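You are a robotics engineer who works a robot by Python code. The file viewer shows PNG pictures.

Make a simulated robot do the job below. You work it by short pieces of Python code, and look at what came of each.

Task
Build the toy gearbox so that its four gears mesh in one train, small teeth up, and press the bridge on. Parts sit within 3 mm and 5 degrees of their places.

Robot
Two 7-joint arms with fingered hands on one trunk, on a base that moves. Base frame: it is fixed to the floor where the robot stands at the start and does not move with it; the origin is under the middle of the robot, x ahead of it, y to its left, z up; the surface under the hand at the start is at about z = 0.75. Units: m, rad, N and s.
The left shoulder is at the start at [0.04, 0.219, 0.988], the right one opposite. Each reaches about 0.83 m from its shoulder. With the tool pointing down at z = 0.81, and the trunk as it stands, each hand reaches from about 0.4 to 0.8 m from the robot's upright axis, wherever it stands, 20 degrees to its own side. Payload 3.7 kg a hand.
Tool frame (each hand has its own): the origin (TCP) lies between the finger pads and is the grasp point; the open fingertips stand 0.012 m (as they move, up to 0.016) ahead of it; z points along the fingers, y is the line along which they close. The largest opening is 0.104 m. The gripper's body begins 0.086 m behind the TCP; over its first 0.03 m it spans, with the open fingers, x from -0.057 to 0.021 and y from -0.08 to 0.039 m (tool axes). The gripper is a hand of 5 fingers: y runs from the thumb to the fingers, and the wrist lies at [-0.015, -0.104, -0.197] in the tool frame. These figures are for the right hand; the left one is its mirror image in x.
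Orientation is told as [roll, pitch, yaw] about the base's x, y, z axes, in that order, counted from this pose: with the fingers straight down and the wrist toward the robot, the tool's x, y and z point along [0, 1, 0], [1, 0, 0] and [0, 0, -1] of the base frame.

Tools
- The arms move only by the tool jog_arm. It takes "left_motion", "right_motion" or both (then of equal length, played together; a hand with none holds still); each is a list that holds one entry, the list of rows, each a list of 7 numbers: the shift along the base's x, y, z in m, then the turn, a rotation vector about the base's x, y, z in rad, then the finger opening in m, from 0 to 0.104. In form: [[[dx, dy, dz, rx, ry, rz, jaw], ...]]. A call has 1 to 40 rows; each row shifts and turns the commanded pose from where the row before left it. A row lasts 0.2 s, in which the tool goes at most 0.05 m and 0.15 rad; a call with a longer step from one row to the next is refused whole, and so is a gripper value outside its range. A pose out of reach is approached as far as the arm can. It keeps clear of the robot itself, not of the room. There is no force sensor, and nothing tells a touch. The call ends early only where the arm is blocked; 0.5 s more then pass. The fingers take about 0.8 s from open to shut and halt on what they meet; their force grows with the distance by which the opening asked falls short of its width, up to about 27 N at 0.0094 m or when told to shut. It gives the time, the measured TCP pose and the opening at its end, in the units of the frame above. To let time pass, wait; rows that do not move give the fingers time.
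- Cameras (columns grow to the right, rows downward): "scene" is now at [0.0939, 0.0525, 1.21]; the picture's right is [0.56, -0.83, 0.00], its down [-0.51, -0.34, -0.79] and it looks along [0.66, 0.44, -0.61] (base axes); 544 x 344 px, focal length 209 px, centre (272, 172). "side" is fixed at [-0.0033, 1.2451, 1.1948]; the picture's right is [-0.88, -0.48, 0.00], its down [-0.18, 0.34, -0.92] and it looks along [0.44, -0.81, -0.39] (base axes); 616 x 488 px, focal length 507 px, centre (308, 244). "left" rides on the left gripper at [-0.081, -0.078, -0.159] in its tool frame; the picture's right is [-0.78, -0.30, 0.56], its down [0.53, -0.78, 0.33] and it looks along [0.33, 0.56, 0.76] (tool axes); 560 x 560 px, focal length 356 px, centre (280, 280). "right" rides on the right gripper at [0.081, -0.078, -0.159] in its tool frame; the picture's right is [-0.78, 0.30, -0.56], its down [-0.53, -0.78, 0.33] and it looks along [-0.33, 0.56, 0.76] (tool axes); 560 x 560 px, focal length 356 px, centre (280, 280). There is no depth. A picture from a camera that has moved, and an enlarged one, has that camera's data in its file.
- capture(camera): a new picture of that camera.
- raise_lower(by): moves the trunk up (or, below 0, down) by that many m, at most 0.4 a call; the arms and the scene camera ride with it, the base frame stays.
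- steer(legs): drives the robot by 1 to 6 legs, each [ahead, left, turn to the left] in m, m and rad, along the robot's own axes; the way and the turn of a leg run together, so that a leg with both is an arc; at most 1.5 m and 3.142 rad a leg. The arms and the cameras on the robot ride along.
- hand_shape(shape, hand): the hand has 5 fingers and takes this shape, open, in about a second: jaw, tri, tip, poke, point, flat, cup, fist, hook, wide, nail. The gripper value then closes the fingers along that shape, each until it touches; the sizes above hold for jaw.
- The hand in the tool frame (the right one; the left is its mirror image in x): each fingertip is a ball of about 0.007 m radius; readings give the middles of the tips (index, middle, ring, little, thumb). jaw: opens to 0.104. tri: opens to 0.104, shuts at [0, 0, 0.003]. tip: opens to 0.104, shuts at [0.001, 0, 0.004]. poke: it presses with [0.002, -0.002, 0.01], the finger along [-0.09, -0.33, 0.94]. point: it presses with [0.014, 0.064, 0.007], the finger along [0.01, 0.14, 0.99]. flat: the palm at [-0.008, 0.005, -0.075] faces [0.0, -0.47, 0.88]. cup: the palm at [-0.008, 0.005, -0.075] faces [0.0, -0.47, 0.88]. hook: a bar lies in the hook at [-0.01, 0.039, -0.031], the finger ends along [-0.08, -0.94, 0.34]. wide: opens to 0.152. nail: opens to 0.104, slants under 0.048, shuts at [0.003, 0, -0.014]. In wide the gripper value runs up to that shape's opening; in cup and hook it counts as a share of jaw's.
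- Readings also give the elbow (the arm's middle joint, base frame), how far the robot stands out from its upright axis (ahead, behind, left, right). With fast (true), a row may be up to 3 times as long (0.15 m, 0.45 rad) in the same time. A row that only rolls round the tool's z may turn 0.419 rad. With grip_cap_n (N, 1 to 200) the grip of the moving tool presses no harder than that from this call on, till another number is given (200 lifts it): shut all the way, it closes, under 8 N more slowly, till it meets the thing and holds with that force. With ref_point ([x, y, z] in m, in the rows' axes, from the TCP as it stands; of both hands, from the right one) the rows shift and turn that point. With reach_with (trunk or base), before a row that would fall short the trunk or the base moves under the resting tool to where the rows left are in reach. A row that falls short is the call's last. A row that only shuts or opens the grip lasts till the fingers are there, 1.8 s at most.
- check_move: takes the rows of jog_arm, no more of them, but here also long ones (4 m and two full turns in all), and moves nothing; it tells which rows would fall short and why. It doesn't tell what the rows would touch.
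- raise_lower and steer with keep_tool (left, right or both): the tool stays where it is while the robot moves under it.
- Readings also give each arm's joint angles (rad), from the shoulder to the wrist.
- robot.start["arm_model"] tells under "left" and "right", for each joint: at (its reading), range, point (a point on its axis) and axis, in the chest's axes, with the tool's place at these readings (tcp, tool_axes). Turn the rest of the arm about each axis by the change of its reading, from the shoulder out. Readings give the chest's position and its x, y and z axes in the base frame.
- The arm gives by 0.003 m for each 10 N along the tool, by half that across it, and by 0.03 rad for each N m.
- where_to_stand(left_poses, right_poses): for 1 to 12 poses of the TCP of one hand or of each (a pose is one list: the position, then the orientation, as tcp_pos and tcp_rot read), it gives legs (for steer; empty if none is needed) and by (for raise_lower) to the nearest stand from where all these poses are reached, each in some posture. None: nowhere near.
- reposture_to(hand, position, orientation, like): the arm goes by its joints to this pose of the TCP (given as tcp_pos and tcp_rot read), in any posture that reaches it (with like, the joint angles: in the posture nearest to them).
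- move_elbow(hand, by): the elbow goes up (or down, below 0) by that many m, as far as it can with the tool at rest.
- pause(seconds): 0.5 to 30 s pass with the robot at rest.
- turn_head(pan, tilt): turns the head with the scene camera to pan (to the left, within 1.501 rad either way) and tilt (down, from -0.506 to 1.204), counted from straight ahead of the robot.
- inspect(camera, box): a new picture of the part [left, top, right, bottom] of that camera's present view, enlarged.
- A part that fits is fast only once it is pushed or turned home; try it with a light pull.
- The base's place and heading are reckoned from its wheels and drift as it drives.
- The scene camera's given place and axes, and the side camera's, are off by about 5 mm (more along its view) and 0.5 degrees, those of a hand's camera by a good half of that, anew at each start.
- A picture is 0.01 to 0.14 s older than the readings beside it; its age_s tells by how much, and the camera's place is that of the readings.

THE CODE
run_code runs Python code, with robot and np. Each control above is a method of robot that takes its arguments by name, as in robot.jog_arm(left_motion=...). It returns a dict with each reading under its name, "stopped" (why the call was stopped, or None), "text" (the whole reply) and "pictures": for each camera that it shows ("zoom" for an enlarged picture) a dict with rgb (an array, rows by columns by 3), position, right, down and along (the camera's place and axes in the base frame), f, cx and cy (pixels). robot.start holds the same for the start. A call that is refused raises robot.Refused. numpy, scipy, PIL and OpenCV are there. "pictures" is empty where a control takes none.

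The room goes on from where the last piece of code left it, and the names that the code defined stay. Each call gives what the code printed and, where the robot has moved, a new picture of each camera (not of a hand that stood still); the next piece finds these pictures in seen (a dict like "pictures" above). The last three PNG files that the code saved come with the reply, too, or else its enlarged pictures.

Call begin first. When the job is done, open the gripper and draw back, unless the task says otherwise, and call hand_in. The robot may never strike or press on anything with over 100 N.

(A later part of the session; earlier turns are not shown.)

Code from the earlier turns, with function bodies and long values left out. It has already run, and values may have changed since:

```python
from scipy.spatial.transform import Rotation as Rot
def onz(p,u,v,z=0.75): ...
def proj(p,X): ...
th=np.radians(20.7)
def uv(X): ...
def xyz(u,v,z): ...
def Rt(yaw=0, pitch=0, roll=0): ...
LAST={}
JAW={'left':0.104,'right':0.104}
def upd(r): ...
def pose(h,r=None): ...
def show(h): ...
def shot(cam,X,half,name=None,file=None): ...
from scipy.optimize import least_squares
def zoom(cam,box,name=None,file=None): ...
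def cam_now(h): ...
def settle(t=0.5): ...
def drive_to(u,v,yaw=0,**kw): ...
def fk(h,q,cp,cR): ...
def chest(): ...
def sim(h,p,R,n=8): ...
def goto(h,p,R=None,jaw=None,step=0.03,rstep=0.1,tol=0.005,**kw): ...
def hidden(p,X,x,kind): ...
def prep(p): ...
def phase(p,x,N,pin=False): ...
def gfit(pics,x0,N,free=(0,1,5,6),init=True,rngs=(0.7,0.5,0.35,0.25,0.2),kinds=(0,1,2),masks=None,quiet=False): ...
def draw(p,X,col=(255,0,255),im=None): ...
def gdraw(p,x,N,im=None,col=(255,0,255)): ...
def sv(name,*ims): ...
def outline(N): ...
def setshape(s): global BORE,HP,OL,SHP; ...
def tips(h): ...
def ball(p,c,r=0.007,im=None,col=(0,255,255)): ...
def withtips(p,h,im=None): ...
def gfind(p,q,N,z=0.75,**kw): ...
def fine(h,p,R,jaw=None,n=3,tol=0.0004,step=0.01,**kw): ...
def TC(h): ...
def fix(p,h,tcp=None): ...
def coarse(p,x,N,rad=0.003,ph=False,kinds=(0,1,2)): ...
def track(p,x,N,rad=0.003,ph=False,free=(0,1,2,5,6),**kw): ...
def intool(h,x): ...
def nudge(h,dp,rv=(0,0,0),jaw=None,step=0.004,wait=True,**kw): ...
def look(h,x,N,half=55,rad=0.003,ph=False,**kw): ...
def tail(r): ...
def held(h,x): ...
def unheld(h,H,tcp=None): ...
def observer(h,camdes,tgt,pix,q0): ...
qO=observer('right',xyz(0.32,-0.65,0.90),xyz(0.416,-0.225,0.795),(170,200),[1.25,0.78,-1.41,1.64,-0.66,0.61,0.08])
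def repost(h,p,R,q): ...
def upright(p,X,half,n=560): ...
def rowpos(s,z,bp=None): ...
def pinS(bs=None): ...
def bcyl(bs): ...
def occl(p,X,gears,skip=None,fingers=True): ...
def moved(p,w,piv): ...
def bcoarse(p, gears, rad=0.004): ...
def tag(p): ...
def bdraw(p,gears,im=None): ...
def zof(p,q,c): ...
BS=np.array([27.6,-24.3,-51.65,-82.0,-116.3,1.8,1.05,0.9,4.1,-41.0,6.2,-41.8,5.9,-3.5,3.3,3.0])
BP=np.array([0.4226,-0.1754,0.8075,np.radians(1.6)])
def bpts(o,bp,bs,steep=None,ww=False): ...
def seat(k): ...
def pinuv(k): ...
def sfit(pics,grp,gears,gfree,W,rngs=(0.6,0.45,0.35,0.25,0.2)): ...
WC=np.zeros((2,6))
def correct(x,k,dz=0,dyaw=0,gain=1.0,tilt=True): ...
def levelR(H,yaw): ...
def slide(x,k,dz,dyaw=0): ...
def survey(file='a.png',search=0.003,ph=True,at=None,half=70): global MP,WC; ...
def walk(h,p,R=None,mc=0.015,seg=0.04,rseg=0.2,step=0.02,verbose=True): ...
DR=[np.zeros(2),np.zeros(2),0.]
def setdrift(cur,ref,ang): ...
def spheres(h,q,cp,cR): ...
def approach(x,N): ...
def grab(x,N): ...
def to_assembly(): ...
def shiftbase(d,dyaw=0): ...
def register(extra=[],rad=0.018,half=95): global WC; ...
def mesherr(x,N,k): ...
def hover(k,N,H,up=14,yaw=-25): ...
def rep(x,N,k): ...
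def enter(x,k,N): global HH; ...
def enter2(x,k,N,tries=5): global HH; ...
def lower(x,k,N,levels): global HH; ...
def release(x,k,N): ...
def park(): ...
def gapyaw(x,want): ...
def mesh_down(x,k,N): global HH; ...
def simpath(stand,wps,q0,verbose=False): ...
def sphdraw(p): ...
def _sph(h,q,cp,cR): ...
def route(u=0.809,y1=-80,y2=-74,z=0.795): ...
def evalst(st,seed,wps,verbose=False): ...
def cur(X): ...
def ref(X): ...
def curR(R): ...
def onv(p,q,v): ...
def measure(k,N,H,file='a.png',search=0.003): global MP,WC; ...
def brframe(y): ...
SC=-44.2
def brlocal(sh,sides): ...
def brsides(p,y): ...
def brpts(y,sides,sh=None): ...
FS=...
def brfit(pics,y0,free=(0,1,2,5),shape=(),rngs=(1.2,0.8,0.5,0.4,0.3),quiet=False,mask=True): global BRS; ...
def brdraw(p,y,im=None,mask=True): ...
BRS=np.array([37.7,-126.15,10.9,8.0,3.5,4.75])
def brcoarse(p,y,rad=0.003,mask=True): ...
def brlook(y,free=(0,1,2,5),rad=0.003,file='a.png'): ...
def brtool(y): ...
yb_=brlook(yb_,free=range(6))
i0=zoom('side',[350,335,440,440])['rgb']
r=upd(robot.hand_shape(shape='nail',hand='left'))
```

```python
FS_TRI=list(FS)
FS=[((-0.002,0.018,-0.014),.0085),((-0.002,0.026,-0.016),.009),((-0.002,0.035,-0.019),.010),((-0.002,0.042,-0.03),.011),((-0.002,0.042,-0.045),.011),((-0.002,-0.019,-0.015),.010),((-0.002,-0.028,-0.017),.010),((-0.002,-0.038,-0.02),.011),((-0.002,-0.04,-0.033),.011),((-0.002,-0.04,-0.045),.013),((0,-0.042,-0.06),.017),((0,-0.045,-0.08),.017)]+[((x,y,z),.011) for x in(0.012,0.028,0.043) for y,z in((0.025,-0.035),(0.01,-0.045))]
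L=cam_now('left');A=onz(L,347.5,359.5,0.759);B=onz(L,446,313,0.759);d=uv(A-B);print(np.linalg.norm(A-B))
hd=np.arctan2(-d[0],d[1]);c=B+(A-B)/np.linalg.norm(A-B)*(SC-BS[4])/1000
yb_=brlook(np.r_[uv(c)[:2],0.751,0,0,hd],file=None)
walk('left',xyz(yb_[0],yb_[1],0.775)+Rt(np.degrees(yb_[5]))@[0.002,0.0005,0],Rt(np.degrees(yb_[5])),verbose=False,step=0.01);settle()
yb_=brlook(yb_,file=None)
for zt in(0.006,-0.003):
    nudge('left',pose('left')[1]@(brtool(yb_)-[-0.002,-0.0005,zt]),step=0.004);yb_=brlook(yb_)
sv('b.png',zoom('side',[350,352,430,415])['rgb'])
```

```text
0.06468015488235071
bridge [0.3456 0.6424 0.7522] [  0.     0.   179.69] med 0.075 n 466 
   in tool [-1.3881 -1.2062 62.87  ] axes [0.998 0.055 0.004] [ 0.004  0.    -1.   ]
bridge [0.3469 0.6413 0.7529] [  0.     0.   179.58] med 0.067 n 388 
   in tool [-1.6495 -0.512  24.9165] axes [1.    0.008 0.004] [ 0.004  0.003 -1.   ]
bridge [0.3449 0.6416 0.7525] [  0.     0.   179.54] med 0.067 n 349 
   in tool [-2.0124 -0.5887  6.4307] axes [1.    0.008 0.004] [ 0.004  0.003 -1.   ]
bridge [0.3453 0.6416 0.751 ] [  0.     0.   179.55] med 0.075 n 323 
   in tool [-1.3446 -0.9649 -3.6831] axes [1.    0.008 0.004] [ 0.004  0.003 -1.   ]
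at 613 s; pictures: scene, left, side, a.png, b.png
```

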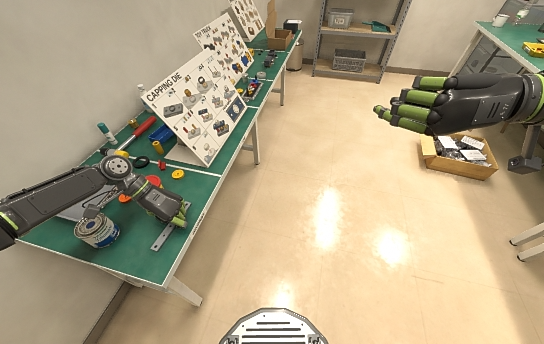

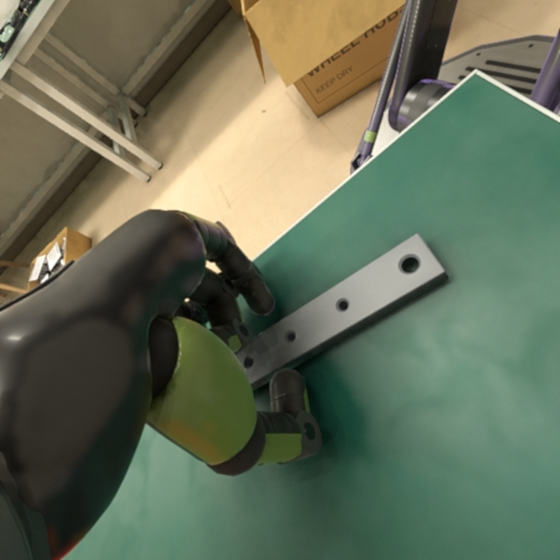

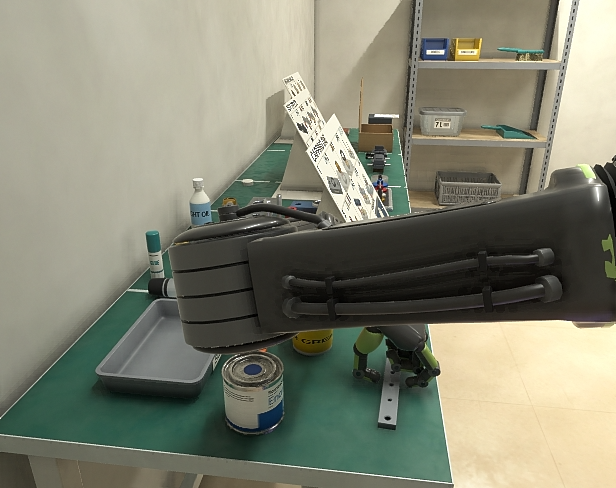

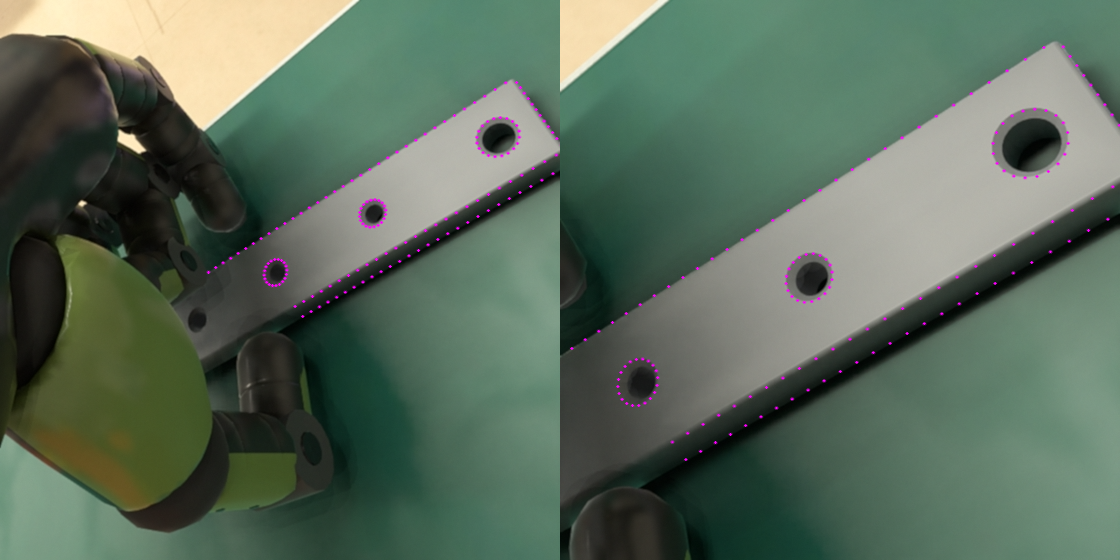

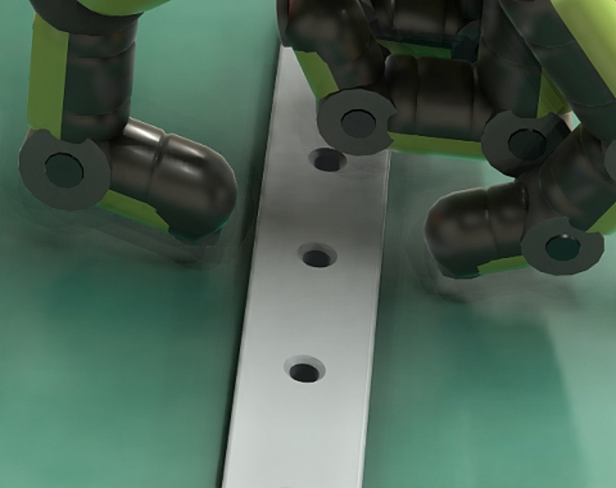

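```python
for it in range(3):
    t0=brtool(yb_);nudge('left',pose('left')[1]@np.array([(t0[0]+0.002)*0.5,(t0[1]+0.0005)*0.5,0.0014]));yb_=brlook(yb_,file=None)
    print(LAST['left_fingertips'][0],LAST['left_fingertips'][4])
    if brtool(yb_)[2]<-0.0068: break
sv('b.png',zoom('side',[350,352,430,415])['rgb'])
```

```text
bridge [0.3454 0.6415 0.7518] [  0.     0.   179.54] med 0.073 n 328 
   in tool [-1.9998 -0.7986 -4.6079] axes [1.    0.008 0.004] [ 0.004  0.003 -1.   ]
[-0.0019, 0.0232, -0.0132] [-0.0022, -0.0242, -0.0153]
bridge [0.3449 0.6414 0.7514] [  0.     0.   179.54] med 0.076 n 321 
   in tool [-2.0405 -1.8166 -6.3436] axes [1.    0.008 0.004] [ 0.004  0.003 -1.   ]
[-0.0019, 0.0232, -0.0132] [-0.0022, -0.0242, -0.0153]
bridge [0.3448 0.6418 0.7509] [  0.     0.   179.53] med 0.072 n 324 
   in tool [-2.4403 -0.8323 -8.2471] axes [1.    0.008 0.004] [ 0.004  0.003 -1.   ]
[-0.0019, 0.0232, -0.0132] [-0.0022, -0.0242, -0.0153]
at 616 s; pictures: scene, left, side, b.png
```

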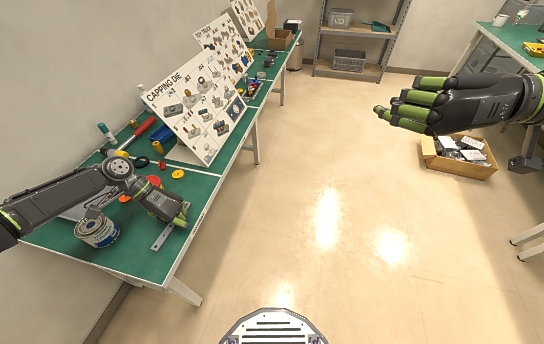

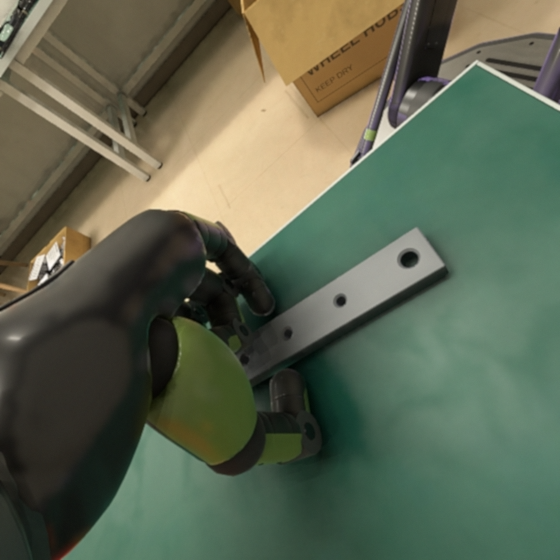

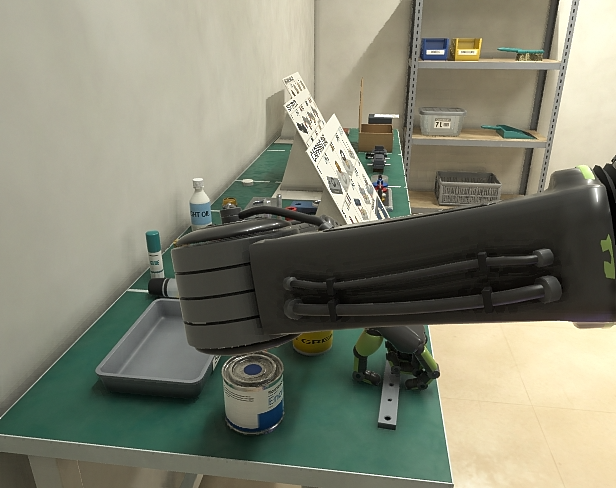

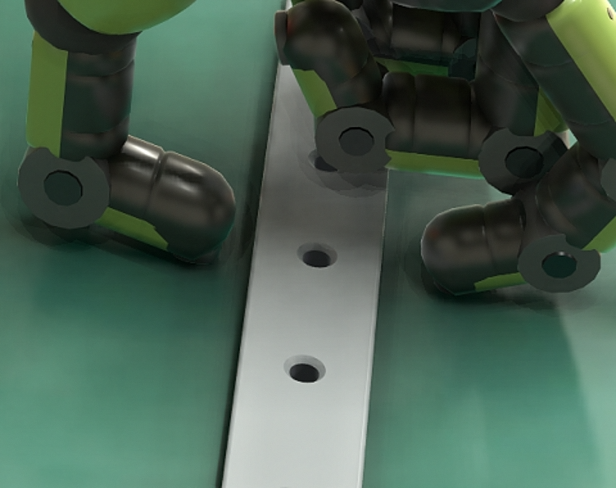

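```python
nudge('left',[0,0,-0.0013]);yb_=brlook(yb_,file=None);print(LAST['left_fingertips'][0],LAST['left_fingertips'][4])
nudge('left',[0,0,0],jaw=0.0,grip_cap_n=5);print(LAST['left_grip_width'],LAST['left_fingertips'][0],LAST['left_fingertips'][4])
i0=zoom('side',[350,345,430,435])['rgb'];yb_=brlook(yb_,free=range(6),file=None)
nudge('left',[0,0,0.016],step=0.008);print(LAST['left_grip_width'],LAST['left_fingertips'][0],LAST['left_fingertips'][4])
sv('b.png',i0,zoom('side',[350,335,430,435])['rgb'])
```

```text
bridge [0.3449 0.6419 0.7504] [  0.     0.   179.52] med 0.076 n 320 
   in tool [-2.5381 -1.2132 -8.8312] axes [1.    0.009 0.004] [ 0.004  0.004 -1.   ]
[-0.0019, 0.0232, -0.0132] [-0.0022, -0.0242, -0.0153]
0.0181 [-0.0032, 0.0146, -0.0139] [-0.0033, -0.0168, -0.015]
bridge [0.3445 0.6424 0.7503] [  0.75  -0.8  179.33] med 0.062 n 327 
   in tool [-2.956  -0.5127 -8.9879] axes [1.    0.012 0.017] [ 0.017  0.017 -1.   ]
0.016 [-0.0026, 0.0146, -0.0129] [-0.0033, -0.0168, -0.015]
at 619 s; pictures: scene, left, side, b.png
```

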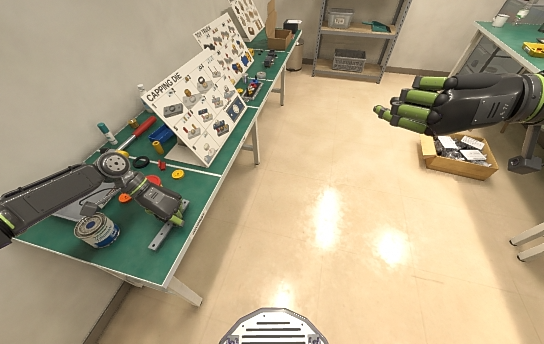

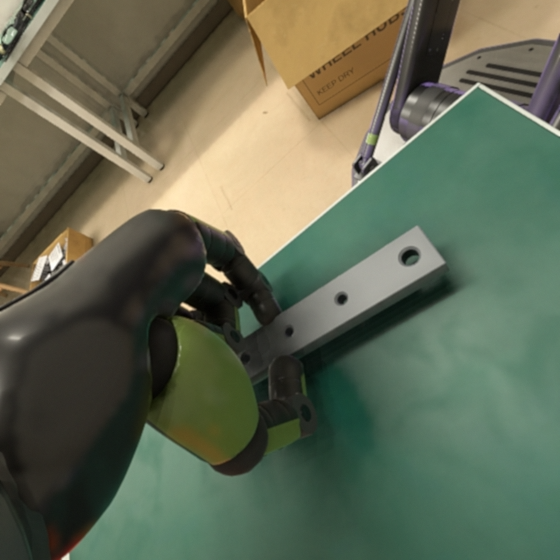

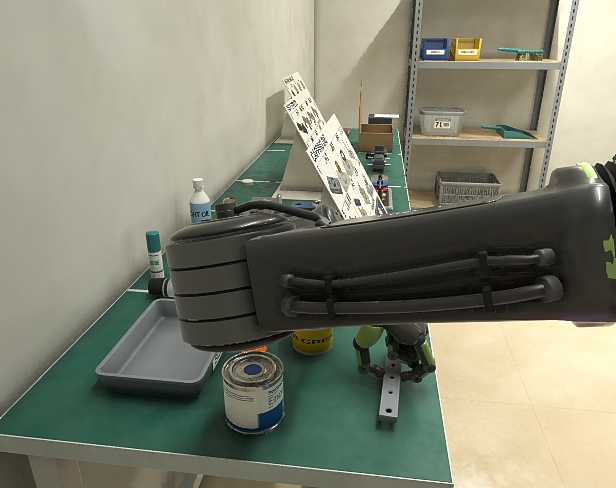

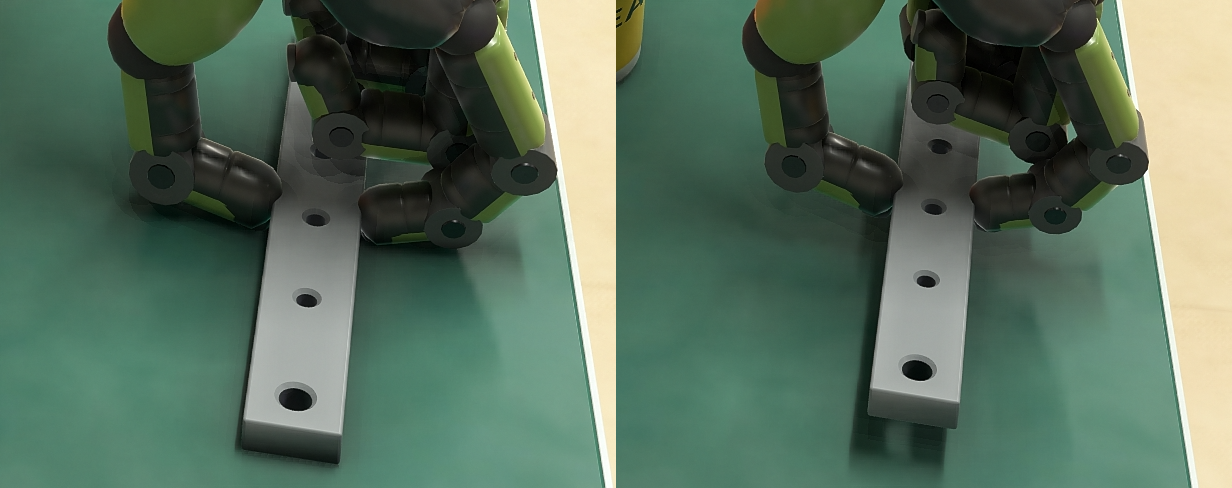

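```python
yb_[2]+=0.016
yb_=brlook(yb_,free=range(6),file=None)
nudge('left',[0,0,0],jaw=0.0,grip_cap_n=8);settle(2.0);print(LAST['left_grip_width'],LAST['left_fingertips'][0],LAST['left_fingertips'][4])
yb_=brlook(yb_,free=range(6))
def brheld(y):
    P0,R=pose('left');c,Rb=brframe(y);return R.T@(c-P0),R.T@Rb
def brunheld(H,tcp=None):
    P0,R=tcp or pose('left');c=P0+R@H[0];M=Rot.from_euler('z',-th).as_matrix()@R@H[1]
    n=M[:,2];ax=np.cross([0,0,1],n);s=np.linalg.norm(ax);rv=ax/max(s,1e-9)*np.arctan2(s,n[2]);M2=Rot.from_rotvec(rv).as_matrix().T@M
    return np.r_[uv(c),rv[:2],np.arctan2(M2[1,0],M2[0,0])]
HB=brheld(yb_)
```

```text
bridge [0.3444 0.6442 0.7657] [  0.92  -2.44 179.08] med 0.071 n 320 
   in tool [-3.3092 -0.4263 -7.9474] axes [1.    0.016 0.021] [ 0.02   0.046 -0.999]
0.0162 [-0.0026, 0.0146, -0.0129] [-0.0033, -0.0168, -0.015]
bridge [0.3442 0.6441 0.7657] [  0.9   -1.61 179.53] med 0.078 n 329 
   in tool [-3.295  -0.4297 -8.011 ] axes [1.    0.008 0.02 ] [ 0.02   0.031 -0.999]
at 622 s; pictures: scene, side, a.png
```

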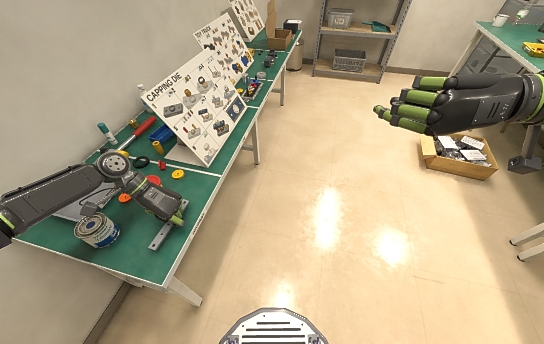

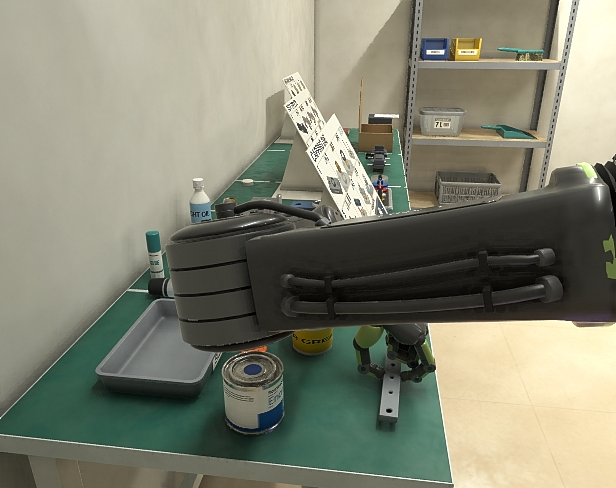

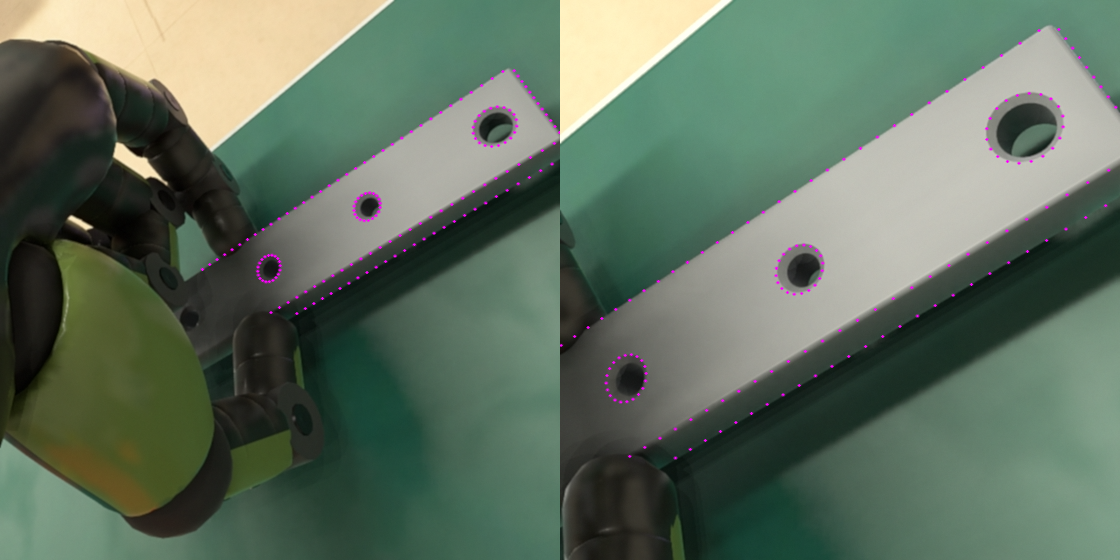

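```python
P0,R=pose('left')
walk('left',P0+[0,0,0.15],verbose=False,step=0.008,seg=0.08)
def slowto(p,R,step=0.012,rstep=0.05):
    m,e,q=sim('left',p,R,n=12);assert m>0.03 and e<0.003,(m,e)
    goto('left',p,R,step=step,rstep=rstep)
slowto(cur(xyz(0.39,0.58,0.95)),curR(Rt(-135)))
slowto(cur(xyz(0.34,0.53,0.98)),curR(Rt(-78)));settle()
y=brlook(brunheld(HB),free=range(6));HB=brheld(y);show('left')
```

```text
bridge [0.2939 0.5645 0.9878] [  2.21  -0.87 -76.26] med 0.053 n 328 
   in tool [-2.744  -0.6189 -8.0474] axes [ 0.999  0.025 -0.02 ] [-0.021  0.036 -0.999]
left uvz [0.2967 0.5647 0.9798] rpy [  0.2  -0.2 -74.8] w 0.0162 q [1.494, 1.103, -1.255, 2.189, 1.141, -1.438, 0.988] elbow [0.463  0.892  1.1098]
at 636 s; pictures: scene, left, side, a.png
```

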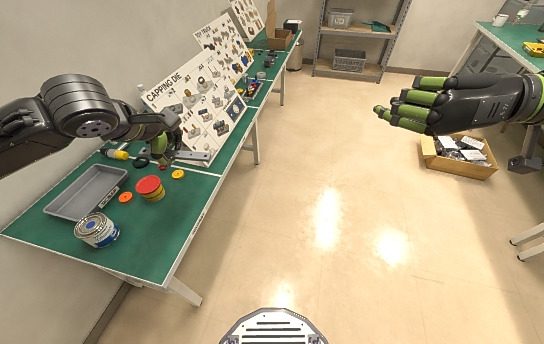

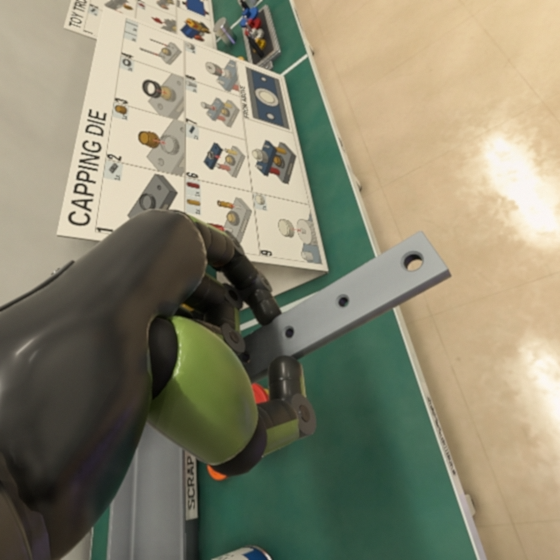

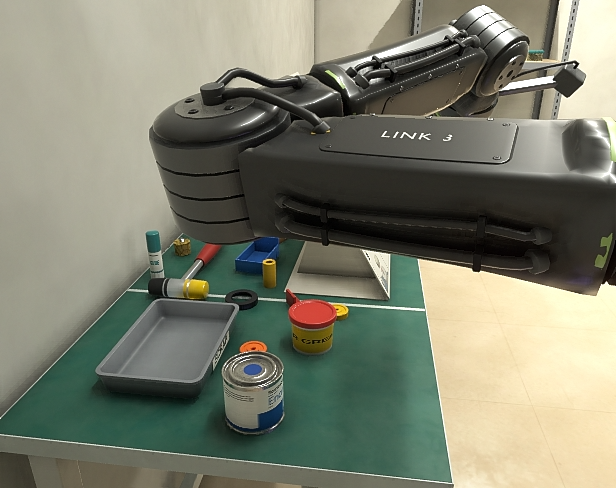

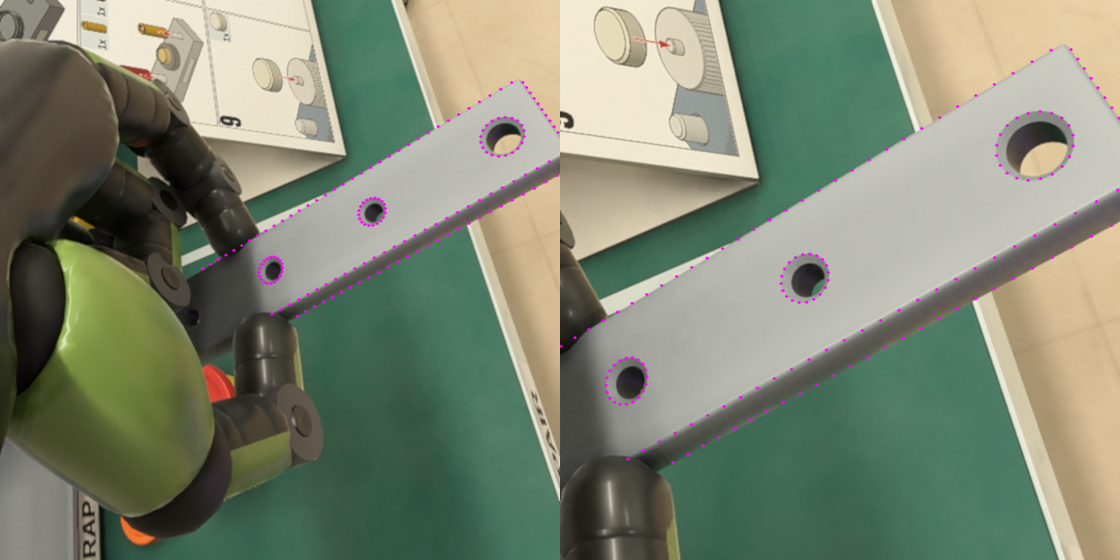

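```python
print('carton',ref(onz(L,340,118,0)),ref(onz(L,318,88,0)))
a=np.degrees(DR[2])
c=uv(cur(xyz(-0.13,0.55,0)));drive_to(c[0],c[1],a-75)
drive_to(c[0],c[1],a)
y=brlook(brunheld(HB),free=range(6),file=None);HB=brheld(y)
c=uv(cur(xyz(-0.15,-0.42,0)));drive_to(c[0],c[1],a)
y=brlook(brunheld(HB),free=range(6));HB=brheld(y);show('left');show('right')
```

```text
carton [-0.7191  0.737   0.    ] [-0.961   0.7392 -0.    ]
base [-0.1711  0.5536  0.    ] -69.45870836563306 None []
base [-0.1676  0.5603  0.    ] 3.3069316159814917 None []
bridge [0.2688 0.8073 0.9878] [ 2.4   0.8  -0.04] med 0.051 n 323 
   in tool [-2.5898 -0.412  -7.8987] axes [ 0.999 -0.02  -0.037] [-0.037  0.019 -0.999]
base [-0.1577 -0.4204  0.    ] 3.1350442774422445 None []
bridge [ 0.2865 -0.1711  0.9884] [ 1.73  0.92 -2.36] med 0.067 n 316 
   in tool [-2.5614 -0.6564 -8.0095] axes [ 1.     0.017 -0.021] [-0.022  0.02  -1.   ]
left uvz [ 0.2873 -0.1685  0.9804] rpy [ 0.5 -0.2 -1.4] w 0.0159 q [1.494, 1.105, -1.255, 2.189, 1.141, -1.436, 0.988] elbow [0.0188 0.0837 1.1122]
right uvz [ 0.2712 -0.5946  1.1344] rpy [-74.5  -0.9 128.6] w 0.0293 q [1.506, 1.503, -1.197, 2.087, -0.426, 0.829, 0.778] elbow [-0.0446 -0.946   1.1216]
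at 648 s; pictures: scene, right, left, side, a.png
```

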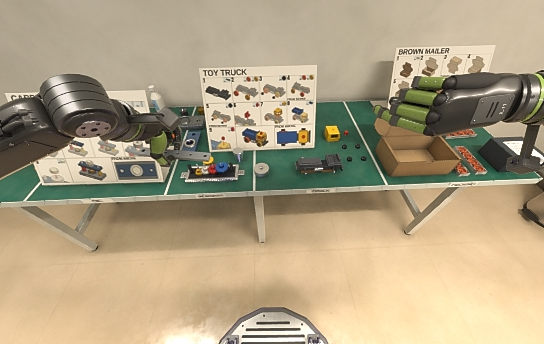

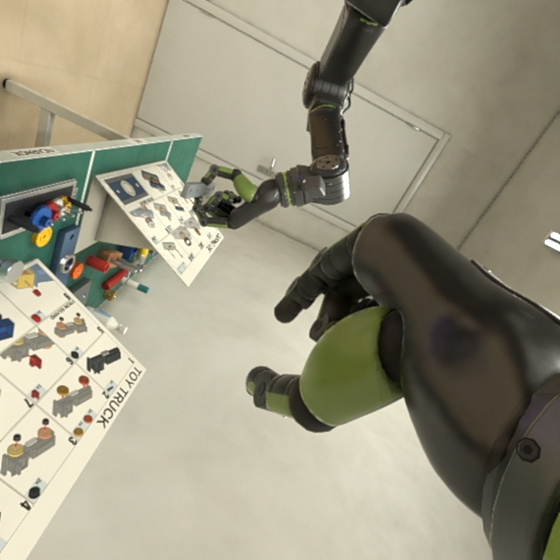

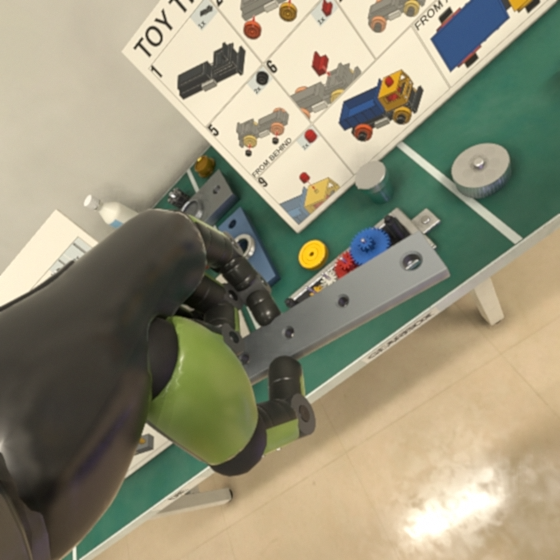

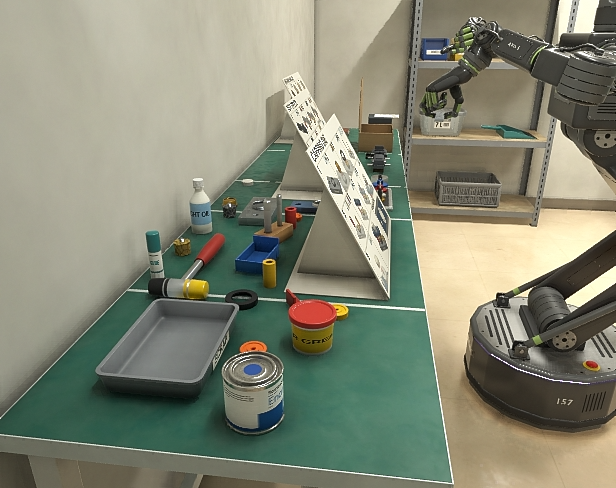

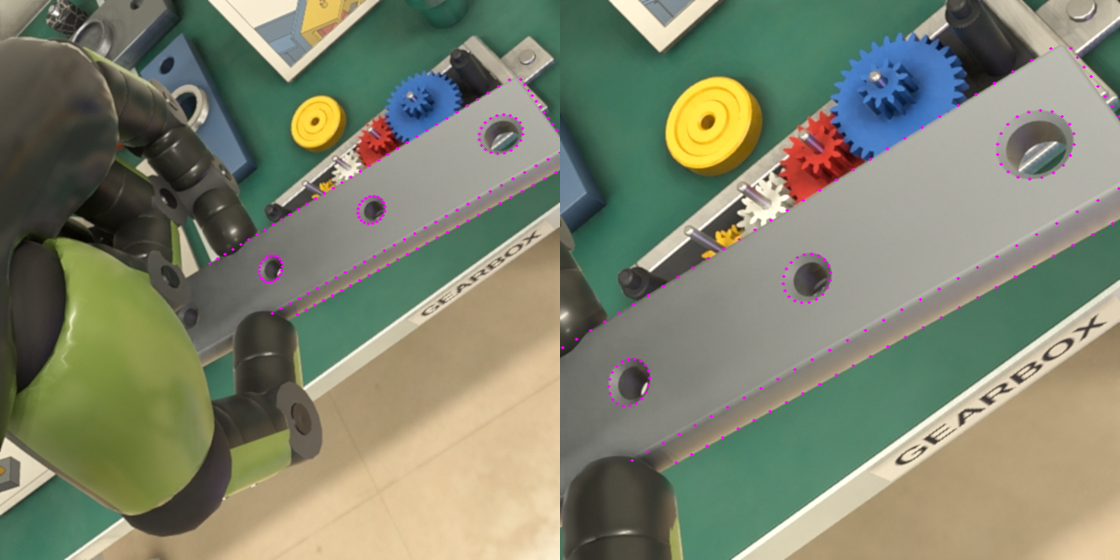

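```python
setdrift(BP,(0.416,-0.186),np.degrees(BP[3]))
def brlevel(H,yaw):
    Rb=Rot.from_euler('z',th+yaw).as_matrix();return Rb@H[1].T
R=brlevel(HB,BP[3]);slowto(rowpos(SC,75)+xyz(0.012,0,0)-R@HB[0],R);settle()
qO2=observer('right',xyz(0.17,-0.56,0.87),rowpos(SC,-5),(170,200),qO)
pO3,RO3,_,_=fk('right',qO2,*chest())
Cl,rl=_sph('left',LAST['left_joint angles'],*chest())[:2];Cr,rr=_sph('right',qO2,*chest())[:2]
print('arm gap',(np.linalg.norm(Cl[:,None]-Cr[None],axis=2)-rl[:,None]-rr[None]).min(),sim('right',pO3,RO3))
```

```text
cost 0.02 q [ 1.08  0.98 -1.58  2.12 -0.68 -0.29  0.86] tcp [ 0.335 -0.454  0.898] [-62. -22. 100.] cam [ 0.17  -0.56   0.871] elbow [ 0.08 -0.88  1.03] clear 0.107 fing-toy; wall 0.574 fing
arm gap 0.15720691126348935 (np.float64(0.10663294091398984), np.float64(5.9654942811637614e-05), array([ 1.089 ,  0.9784, -1.5853,  2.1156, -0.6855, -0.2966,  0.877 ]))
at 652 s; pictures: scene, left, side
```

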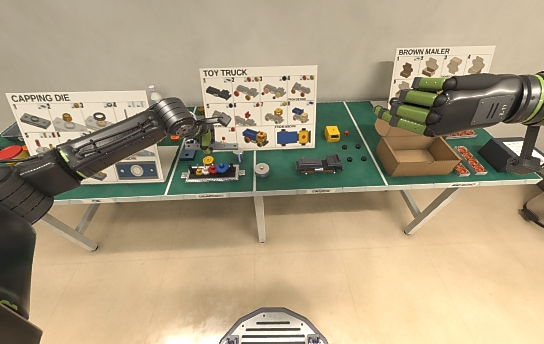

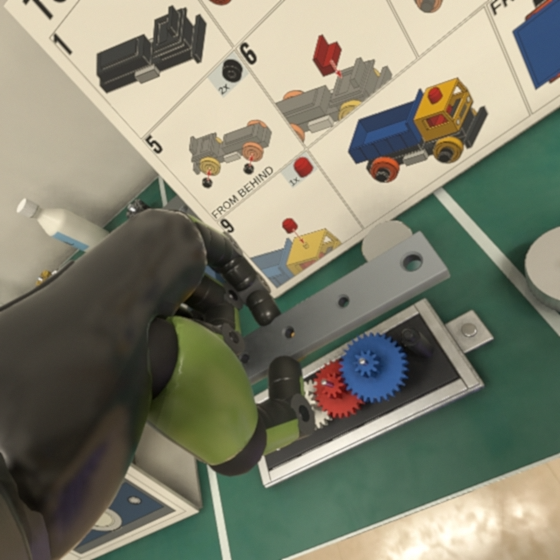

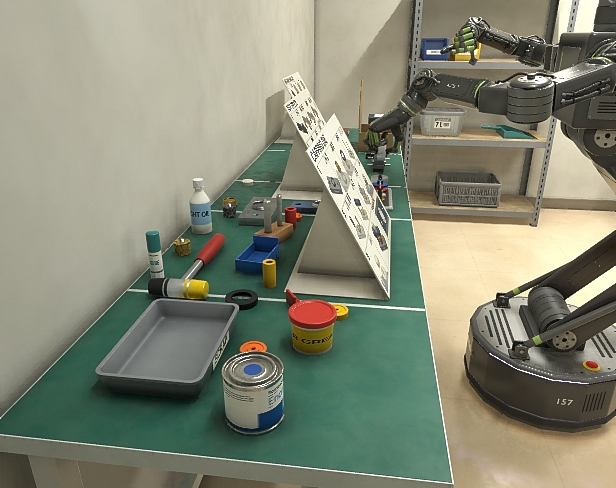

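```python
walk('right',pO3,RO3,seg=0.06,rseg=0.2,step=0.03,verbose=False);settle();show('right')
L=cam_now('left');X=onz(L,366,362,BP[2]);print(uv(X),pinuv(3))
shiftbase((X-rowpos(BS[3],0))*[1,1,0])
y=brlook(brunheld(HB),free=range(6),file=None);HB=brheld(y)
_occl=occl
BRY=[None]
def occl(p,X,gears,skip=None,fingers=True,bridge=True):
    m=_occl(p,X,gears,skip,fingers)
    if bridge and BRY[0] is not None and (len(gears) or skip is not None):
        c,R=brframe(BRY[0]);Lx=(X-c)@R;d=(p['position']-X)@R;d/=np.linalg.norm(d,axis=1,keepdims=True)
        lo=np.array([-0.0115,(BRS[1]-SC)/1000-0.0005,-0.0005]);hi=np.array([0.0115,(BRS[0]-SC)/1000+0.0005,0.0085])
        t1=(lo-Lx)/d;t2=(hi-Lx)/d;m|=np.minimum(np.maximum(t1,t2).min(1),9)>np.maximum(np.minimum(t1,t2).max(1),0)
    return m
BRY[0]=y
register(rad=0.004,half=100)
```

```text
right uvz [ 0.3375 -0.4549  0.8987] rpy [-62.3 -21.8 100. ] w 0.0293 q [1.026, 0.99, -1.506, 2.107, -0.674, -0.251, 0.843] elbow [ 0.0744 -0.879   1.0209]
[ 0.4317 -0.2138  0.8073] [ 0.4247 -0.239   0.8073]
bridge [ 0.4316 -0.1978  0.8831] [  1.8  -11.18   2.72] med 0.155 n 199 
   in tool [-1.4179 -1.1007 -7.9729] axes [ 0.998  0.03  -0.051] [-0.045 -0.174 -0.984]
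shift [ 1.1109  1.5932 -0.    ]
[[  1.0571   0.6662  -1.8901   0.4138 -11.9955 -28.5135]
 [ -0.7319  -3.8342   1.1891  -3.8469  -0.3995 -30.8808]] 129:0.15 26:0.26 273:0.08 403:0.07 259:0.09 115:0.05 142:0.06 155:0.05 228:0.04
[[ -0.0481   0.0455  -0.0162   0.5642 -11.9337   1.1733]
 [ -1.6843  -4.4937   3.0809  -3.8414  -0.4245  -1.0996]] 129:0.15 26:0.26 273:0.08 403:0.07 259:0.09 115:0.05 142:0.06 156:0.05 230:0.04
BP [ 0.4251 -0.1307  0.8092] 5.42608689378032
at 658 s; pictures: scene, right, side, a.png
```

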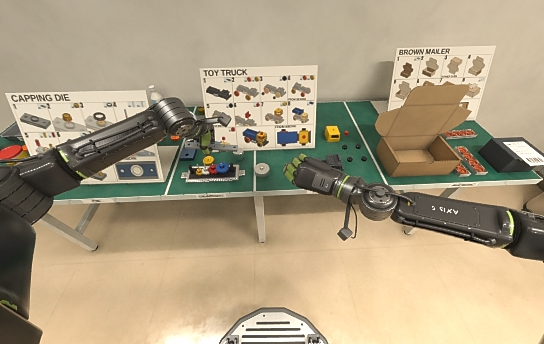

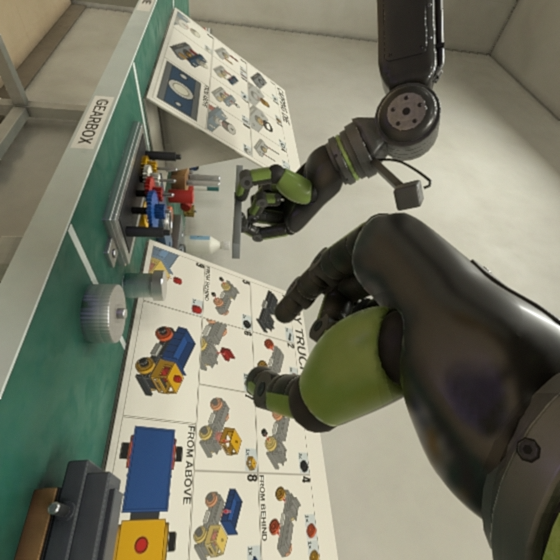

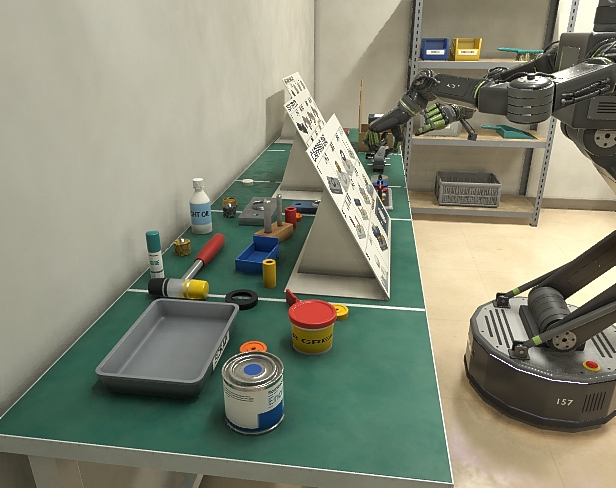

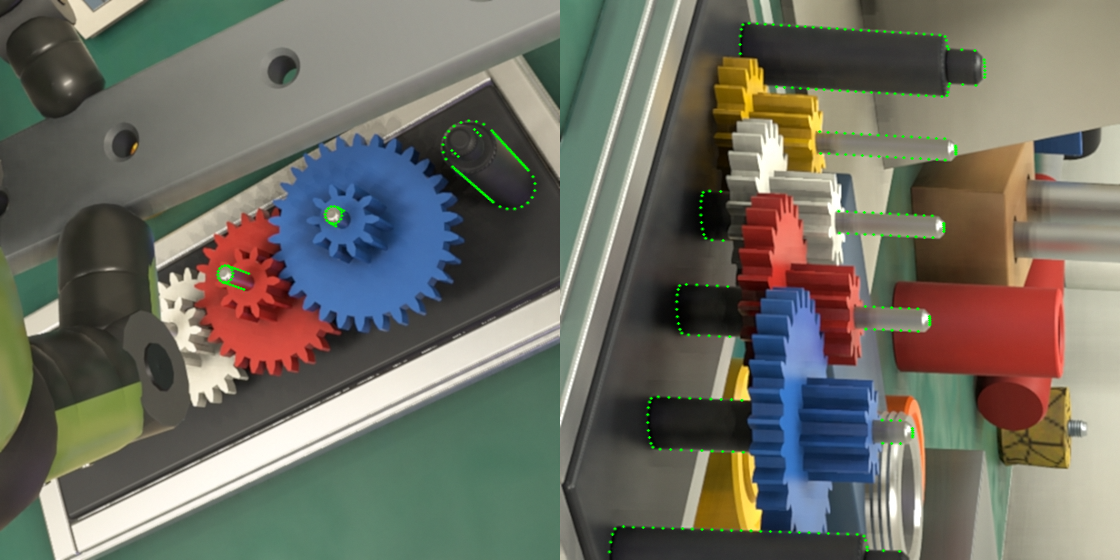

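```python
import inspect as _i
show('left'); show('right')
print(BP, WC, HB, y, SC)
```

```text
left uvz [ 0.4328 -0.1966  0.8751] rpy [-1.7 -1.3  4.5] w 0.0158 q [1.318, 0.737, -1.365, 1.621, 0.857, -1.185, 0.991] elbow [0.1019 0.0117 1.0614]
right uvz [ 0.3375 -0.4549  0.8987] rpy [-62.3 -21.8 100. ] w 0.0293 q [1.026, 0.99, -1.506, 2.107, -0.674, -0.251, 0.843] elbow [ 0.0744 -0.879   1.0209]
[ 0.4251 -0.1307  0.8092  0.0947] [[-0.      0.     -0.      0.0006 -0.0119  0.0012]
 [-0.0017 -0.0045  0.0031 -0.0038 -0.0004 -0.0011]] (array([-0.0014, -0.0011, -0.008 ]), array([[-0.038 ,  0.9982, -0.0455],
       [ 0.9843,  0.0296, -0.174 ],
       [-0.1724, -0.0514, -0.9837]])) [ 0.4316 -0.1978  0.8831  0.0315 -0.195   0.0474] -44.2
at 658 s; pictures: none, as the robot has not moved
```

```python
pl=cam_now('left');pr=cam_now('right');ps=cam_now('side')
sv('a.png',pl['rgb'],pr['rgb']);sv('b.png',ps['rgb'])
```

```text
at 658 s; pictures: a.png, b.png
```

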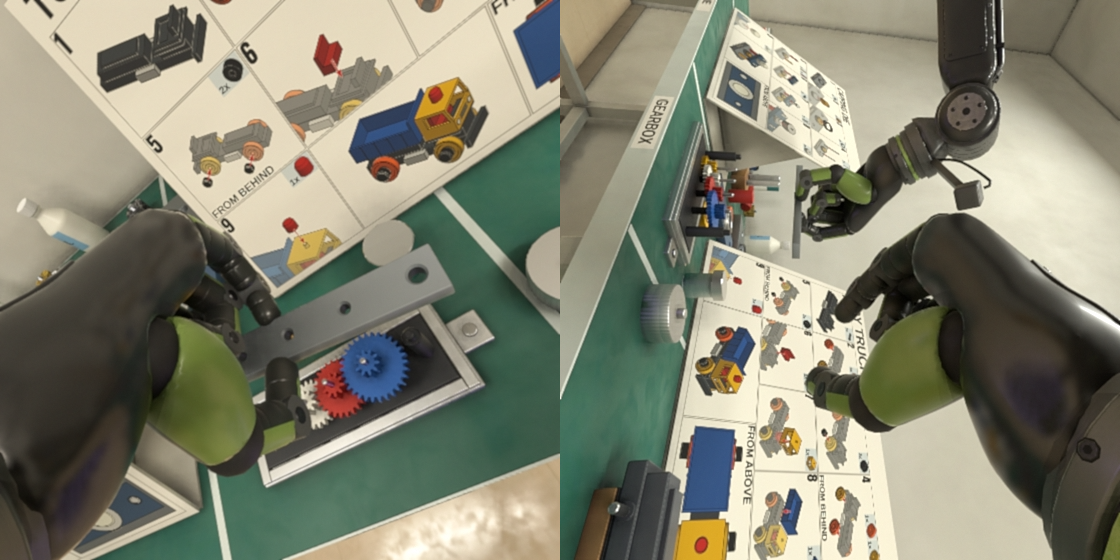

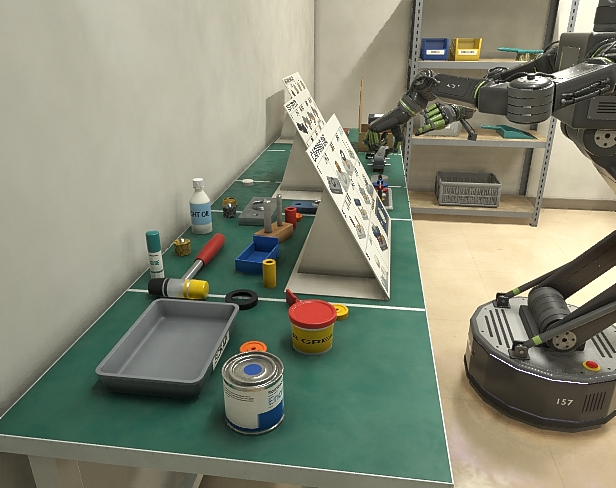

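```python
ax=np.array([1,0.017,-0.021]);az=np.array([-0.022,0.02,-1.]);az/=np.linalg.norm(az);ax-=az*(ax@az);ax/=np.linalg.norm(ax)
HB0=(np.array([-2.6,-0.6,-8.0])/1000,np.c_[np.cross(ax,az),ax,az])
y0=brunheld(HB0);print(y0[:3],np.degrees(y0[3:]))
c,R=brframe(y0)
pl1=tag(shot('left',c+R[:,1]*(-0.005),170));pl2=tag(shot('left',c+R[:,1]*(-0.045),95))
pr1=tag(shot('right',c,60))
prm=moved(pr1,WC[1],rowpos(-40,-15))
up=upright(prm,c,0.06);up['ltcp']=pr1['ltcp']
sv('a.png',brdraw(pl1,y0),brdraw(pl2,y0));sv('b.png',up['rgb'],brdraw(up,y0,mask=False))
```

```text
[ 0.4322 -0.199   0.8832] [-0.448  -0.1507  3.5258]
at 658 s; pictures: a.png, b.png
```

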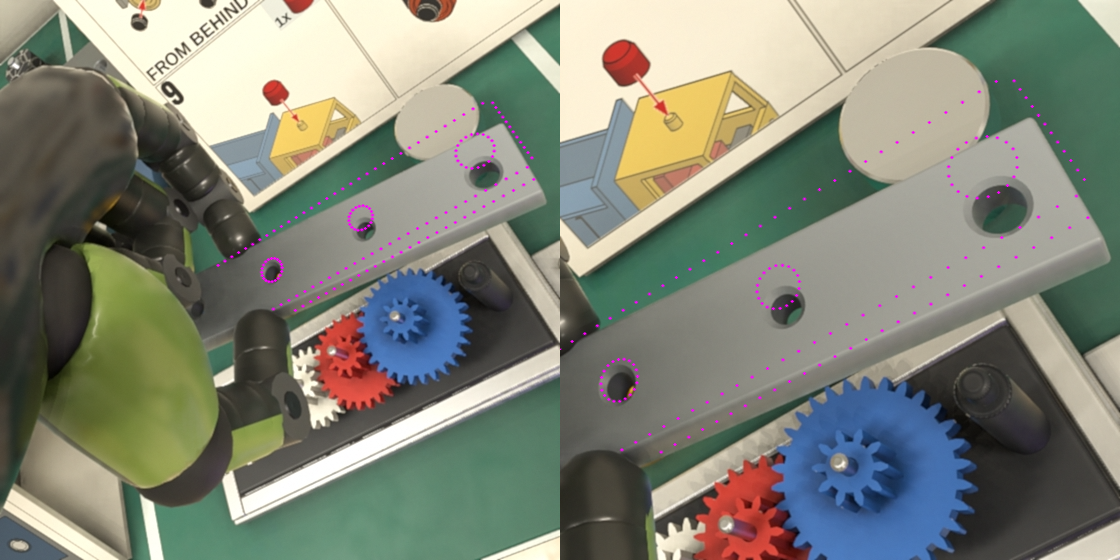

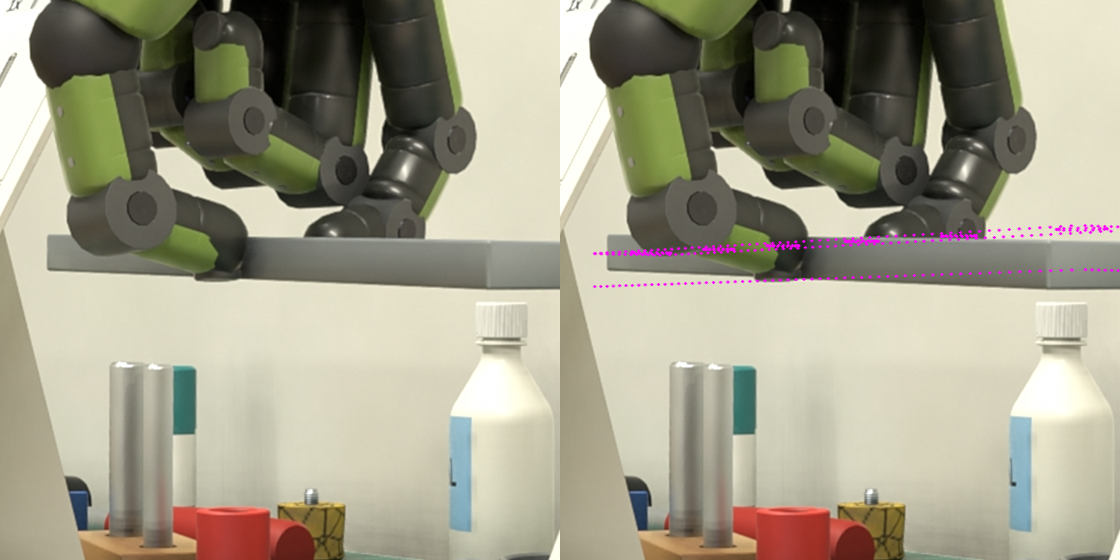

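```python
def brloc(y,w,s,z):
    c,R=brframe(y);return c+R@np.array([w,s-SC,z])/1000
S=pinS()
pts=[(pl2,(0,BS[4],8),(442,206)),(pl2,(0,S[3],8),(225,302)),(pl2,(0,S[2],8),(60,384)),(pl2,(10.9,BRS[1],8),(473,118)),(pl2,(-10.9,BRS[1],8),(550,237)),
     (up,(-10.9,BRS[0],8),(47,236)),(up,(-10.9,BRS[0],0),(47,270)),(up,(-10.9,BRS[1],8),(488,240)),(up,(-10.9,BRS[1],0),(488,288))]
def rs(z): return np.concatenate([(proj(p,brloc(z,*a))-np.array(q))/p['f']*200 for p,a,q in pts])
s=least_squares(rs,y0,x_scale=[1e-3]*3+[1e-2]*3);y1=s.x;print(y1[:3],np.degrees(y1[3:]),s.fun.round(2))
pr2=tag(shot('right',c-R[:,1]*0.01,70));pr2m=moved(pr2,WC[1],rowpos(-40,-15))
y2=brfit([pl1,pl2],y1,(0,1,2,3,4,5),rngs=(0.7,0.5,0.4,0.3,0.25))
y3=brfit([pl1,pl2,pr2m],y1,(0,1,2,3,4,5),rngs=(0.7,0.5,0.4,0.3,0.25))
up=upright(pr2m,c-R[:,1]*0.01,0.07);up['ltcp']=pr1['ltcp']
sv('a.png',brdraw(pl1,y3),brdraw(pl2,y3));sv('b.png',brdraw(up,y3,mask=False))
H=brheld(y3);print(H)
```

```text
[ 0.4319 -0.1981  0.8832] [ 2.2436  2.8465 -0.5736] [-0.17 -0.03  0.14  0.79 -0.29  0.    0.68 -0.41 -0.44 -0.12  0.24  0.03  0.04 -0.09  0.29  0.28  0.03 -0.06]
bridge [ 0.4321 -0.1977  0.8829] [ 1.78  0.57 -0.6 ] med 0.059 n 314 
bridge [ 0.4314 -0.1977  0.8843] [ 2.27 -0.11 -0.24] med 0.117 n 505 
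(array([-0.0013, -0.0012, -0.0092]), array([[-0.0822,  0.9942, -0.0693],
       [ 0.9964,  0.0835,  0.0169],
       [ 0.0226, -0.0676, -0.9975]]))
at 658 s; pictures: a.png, b.png
```

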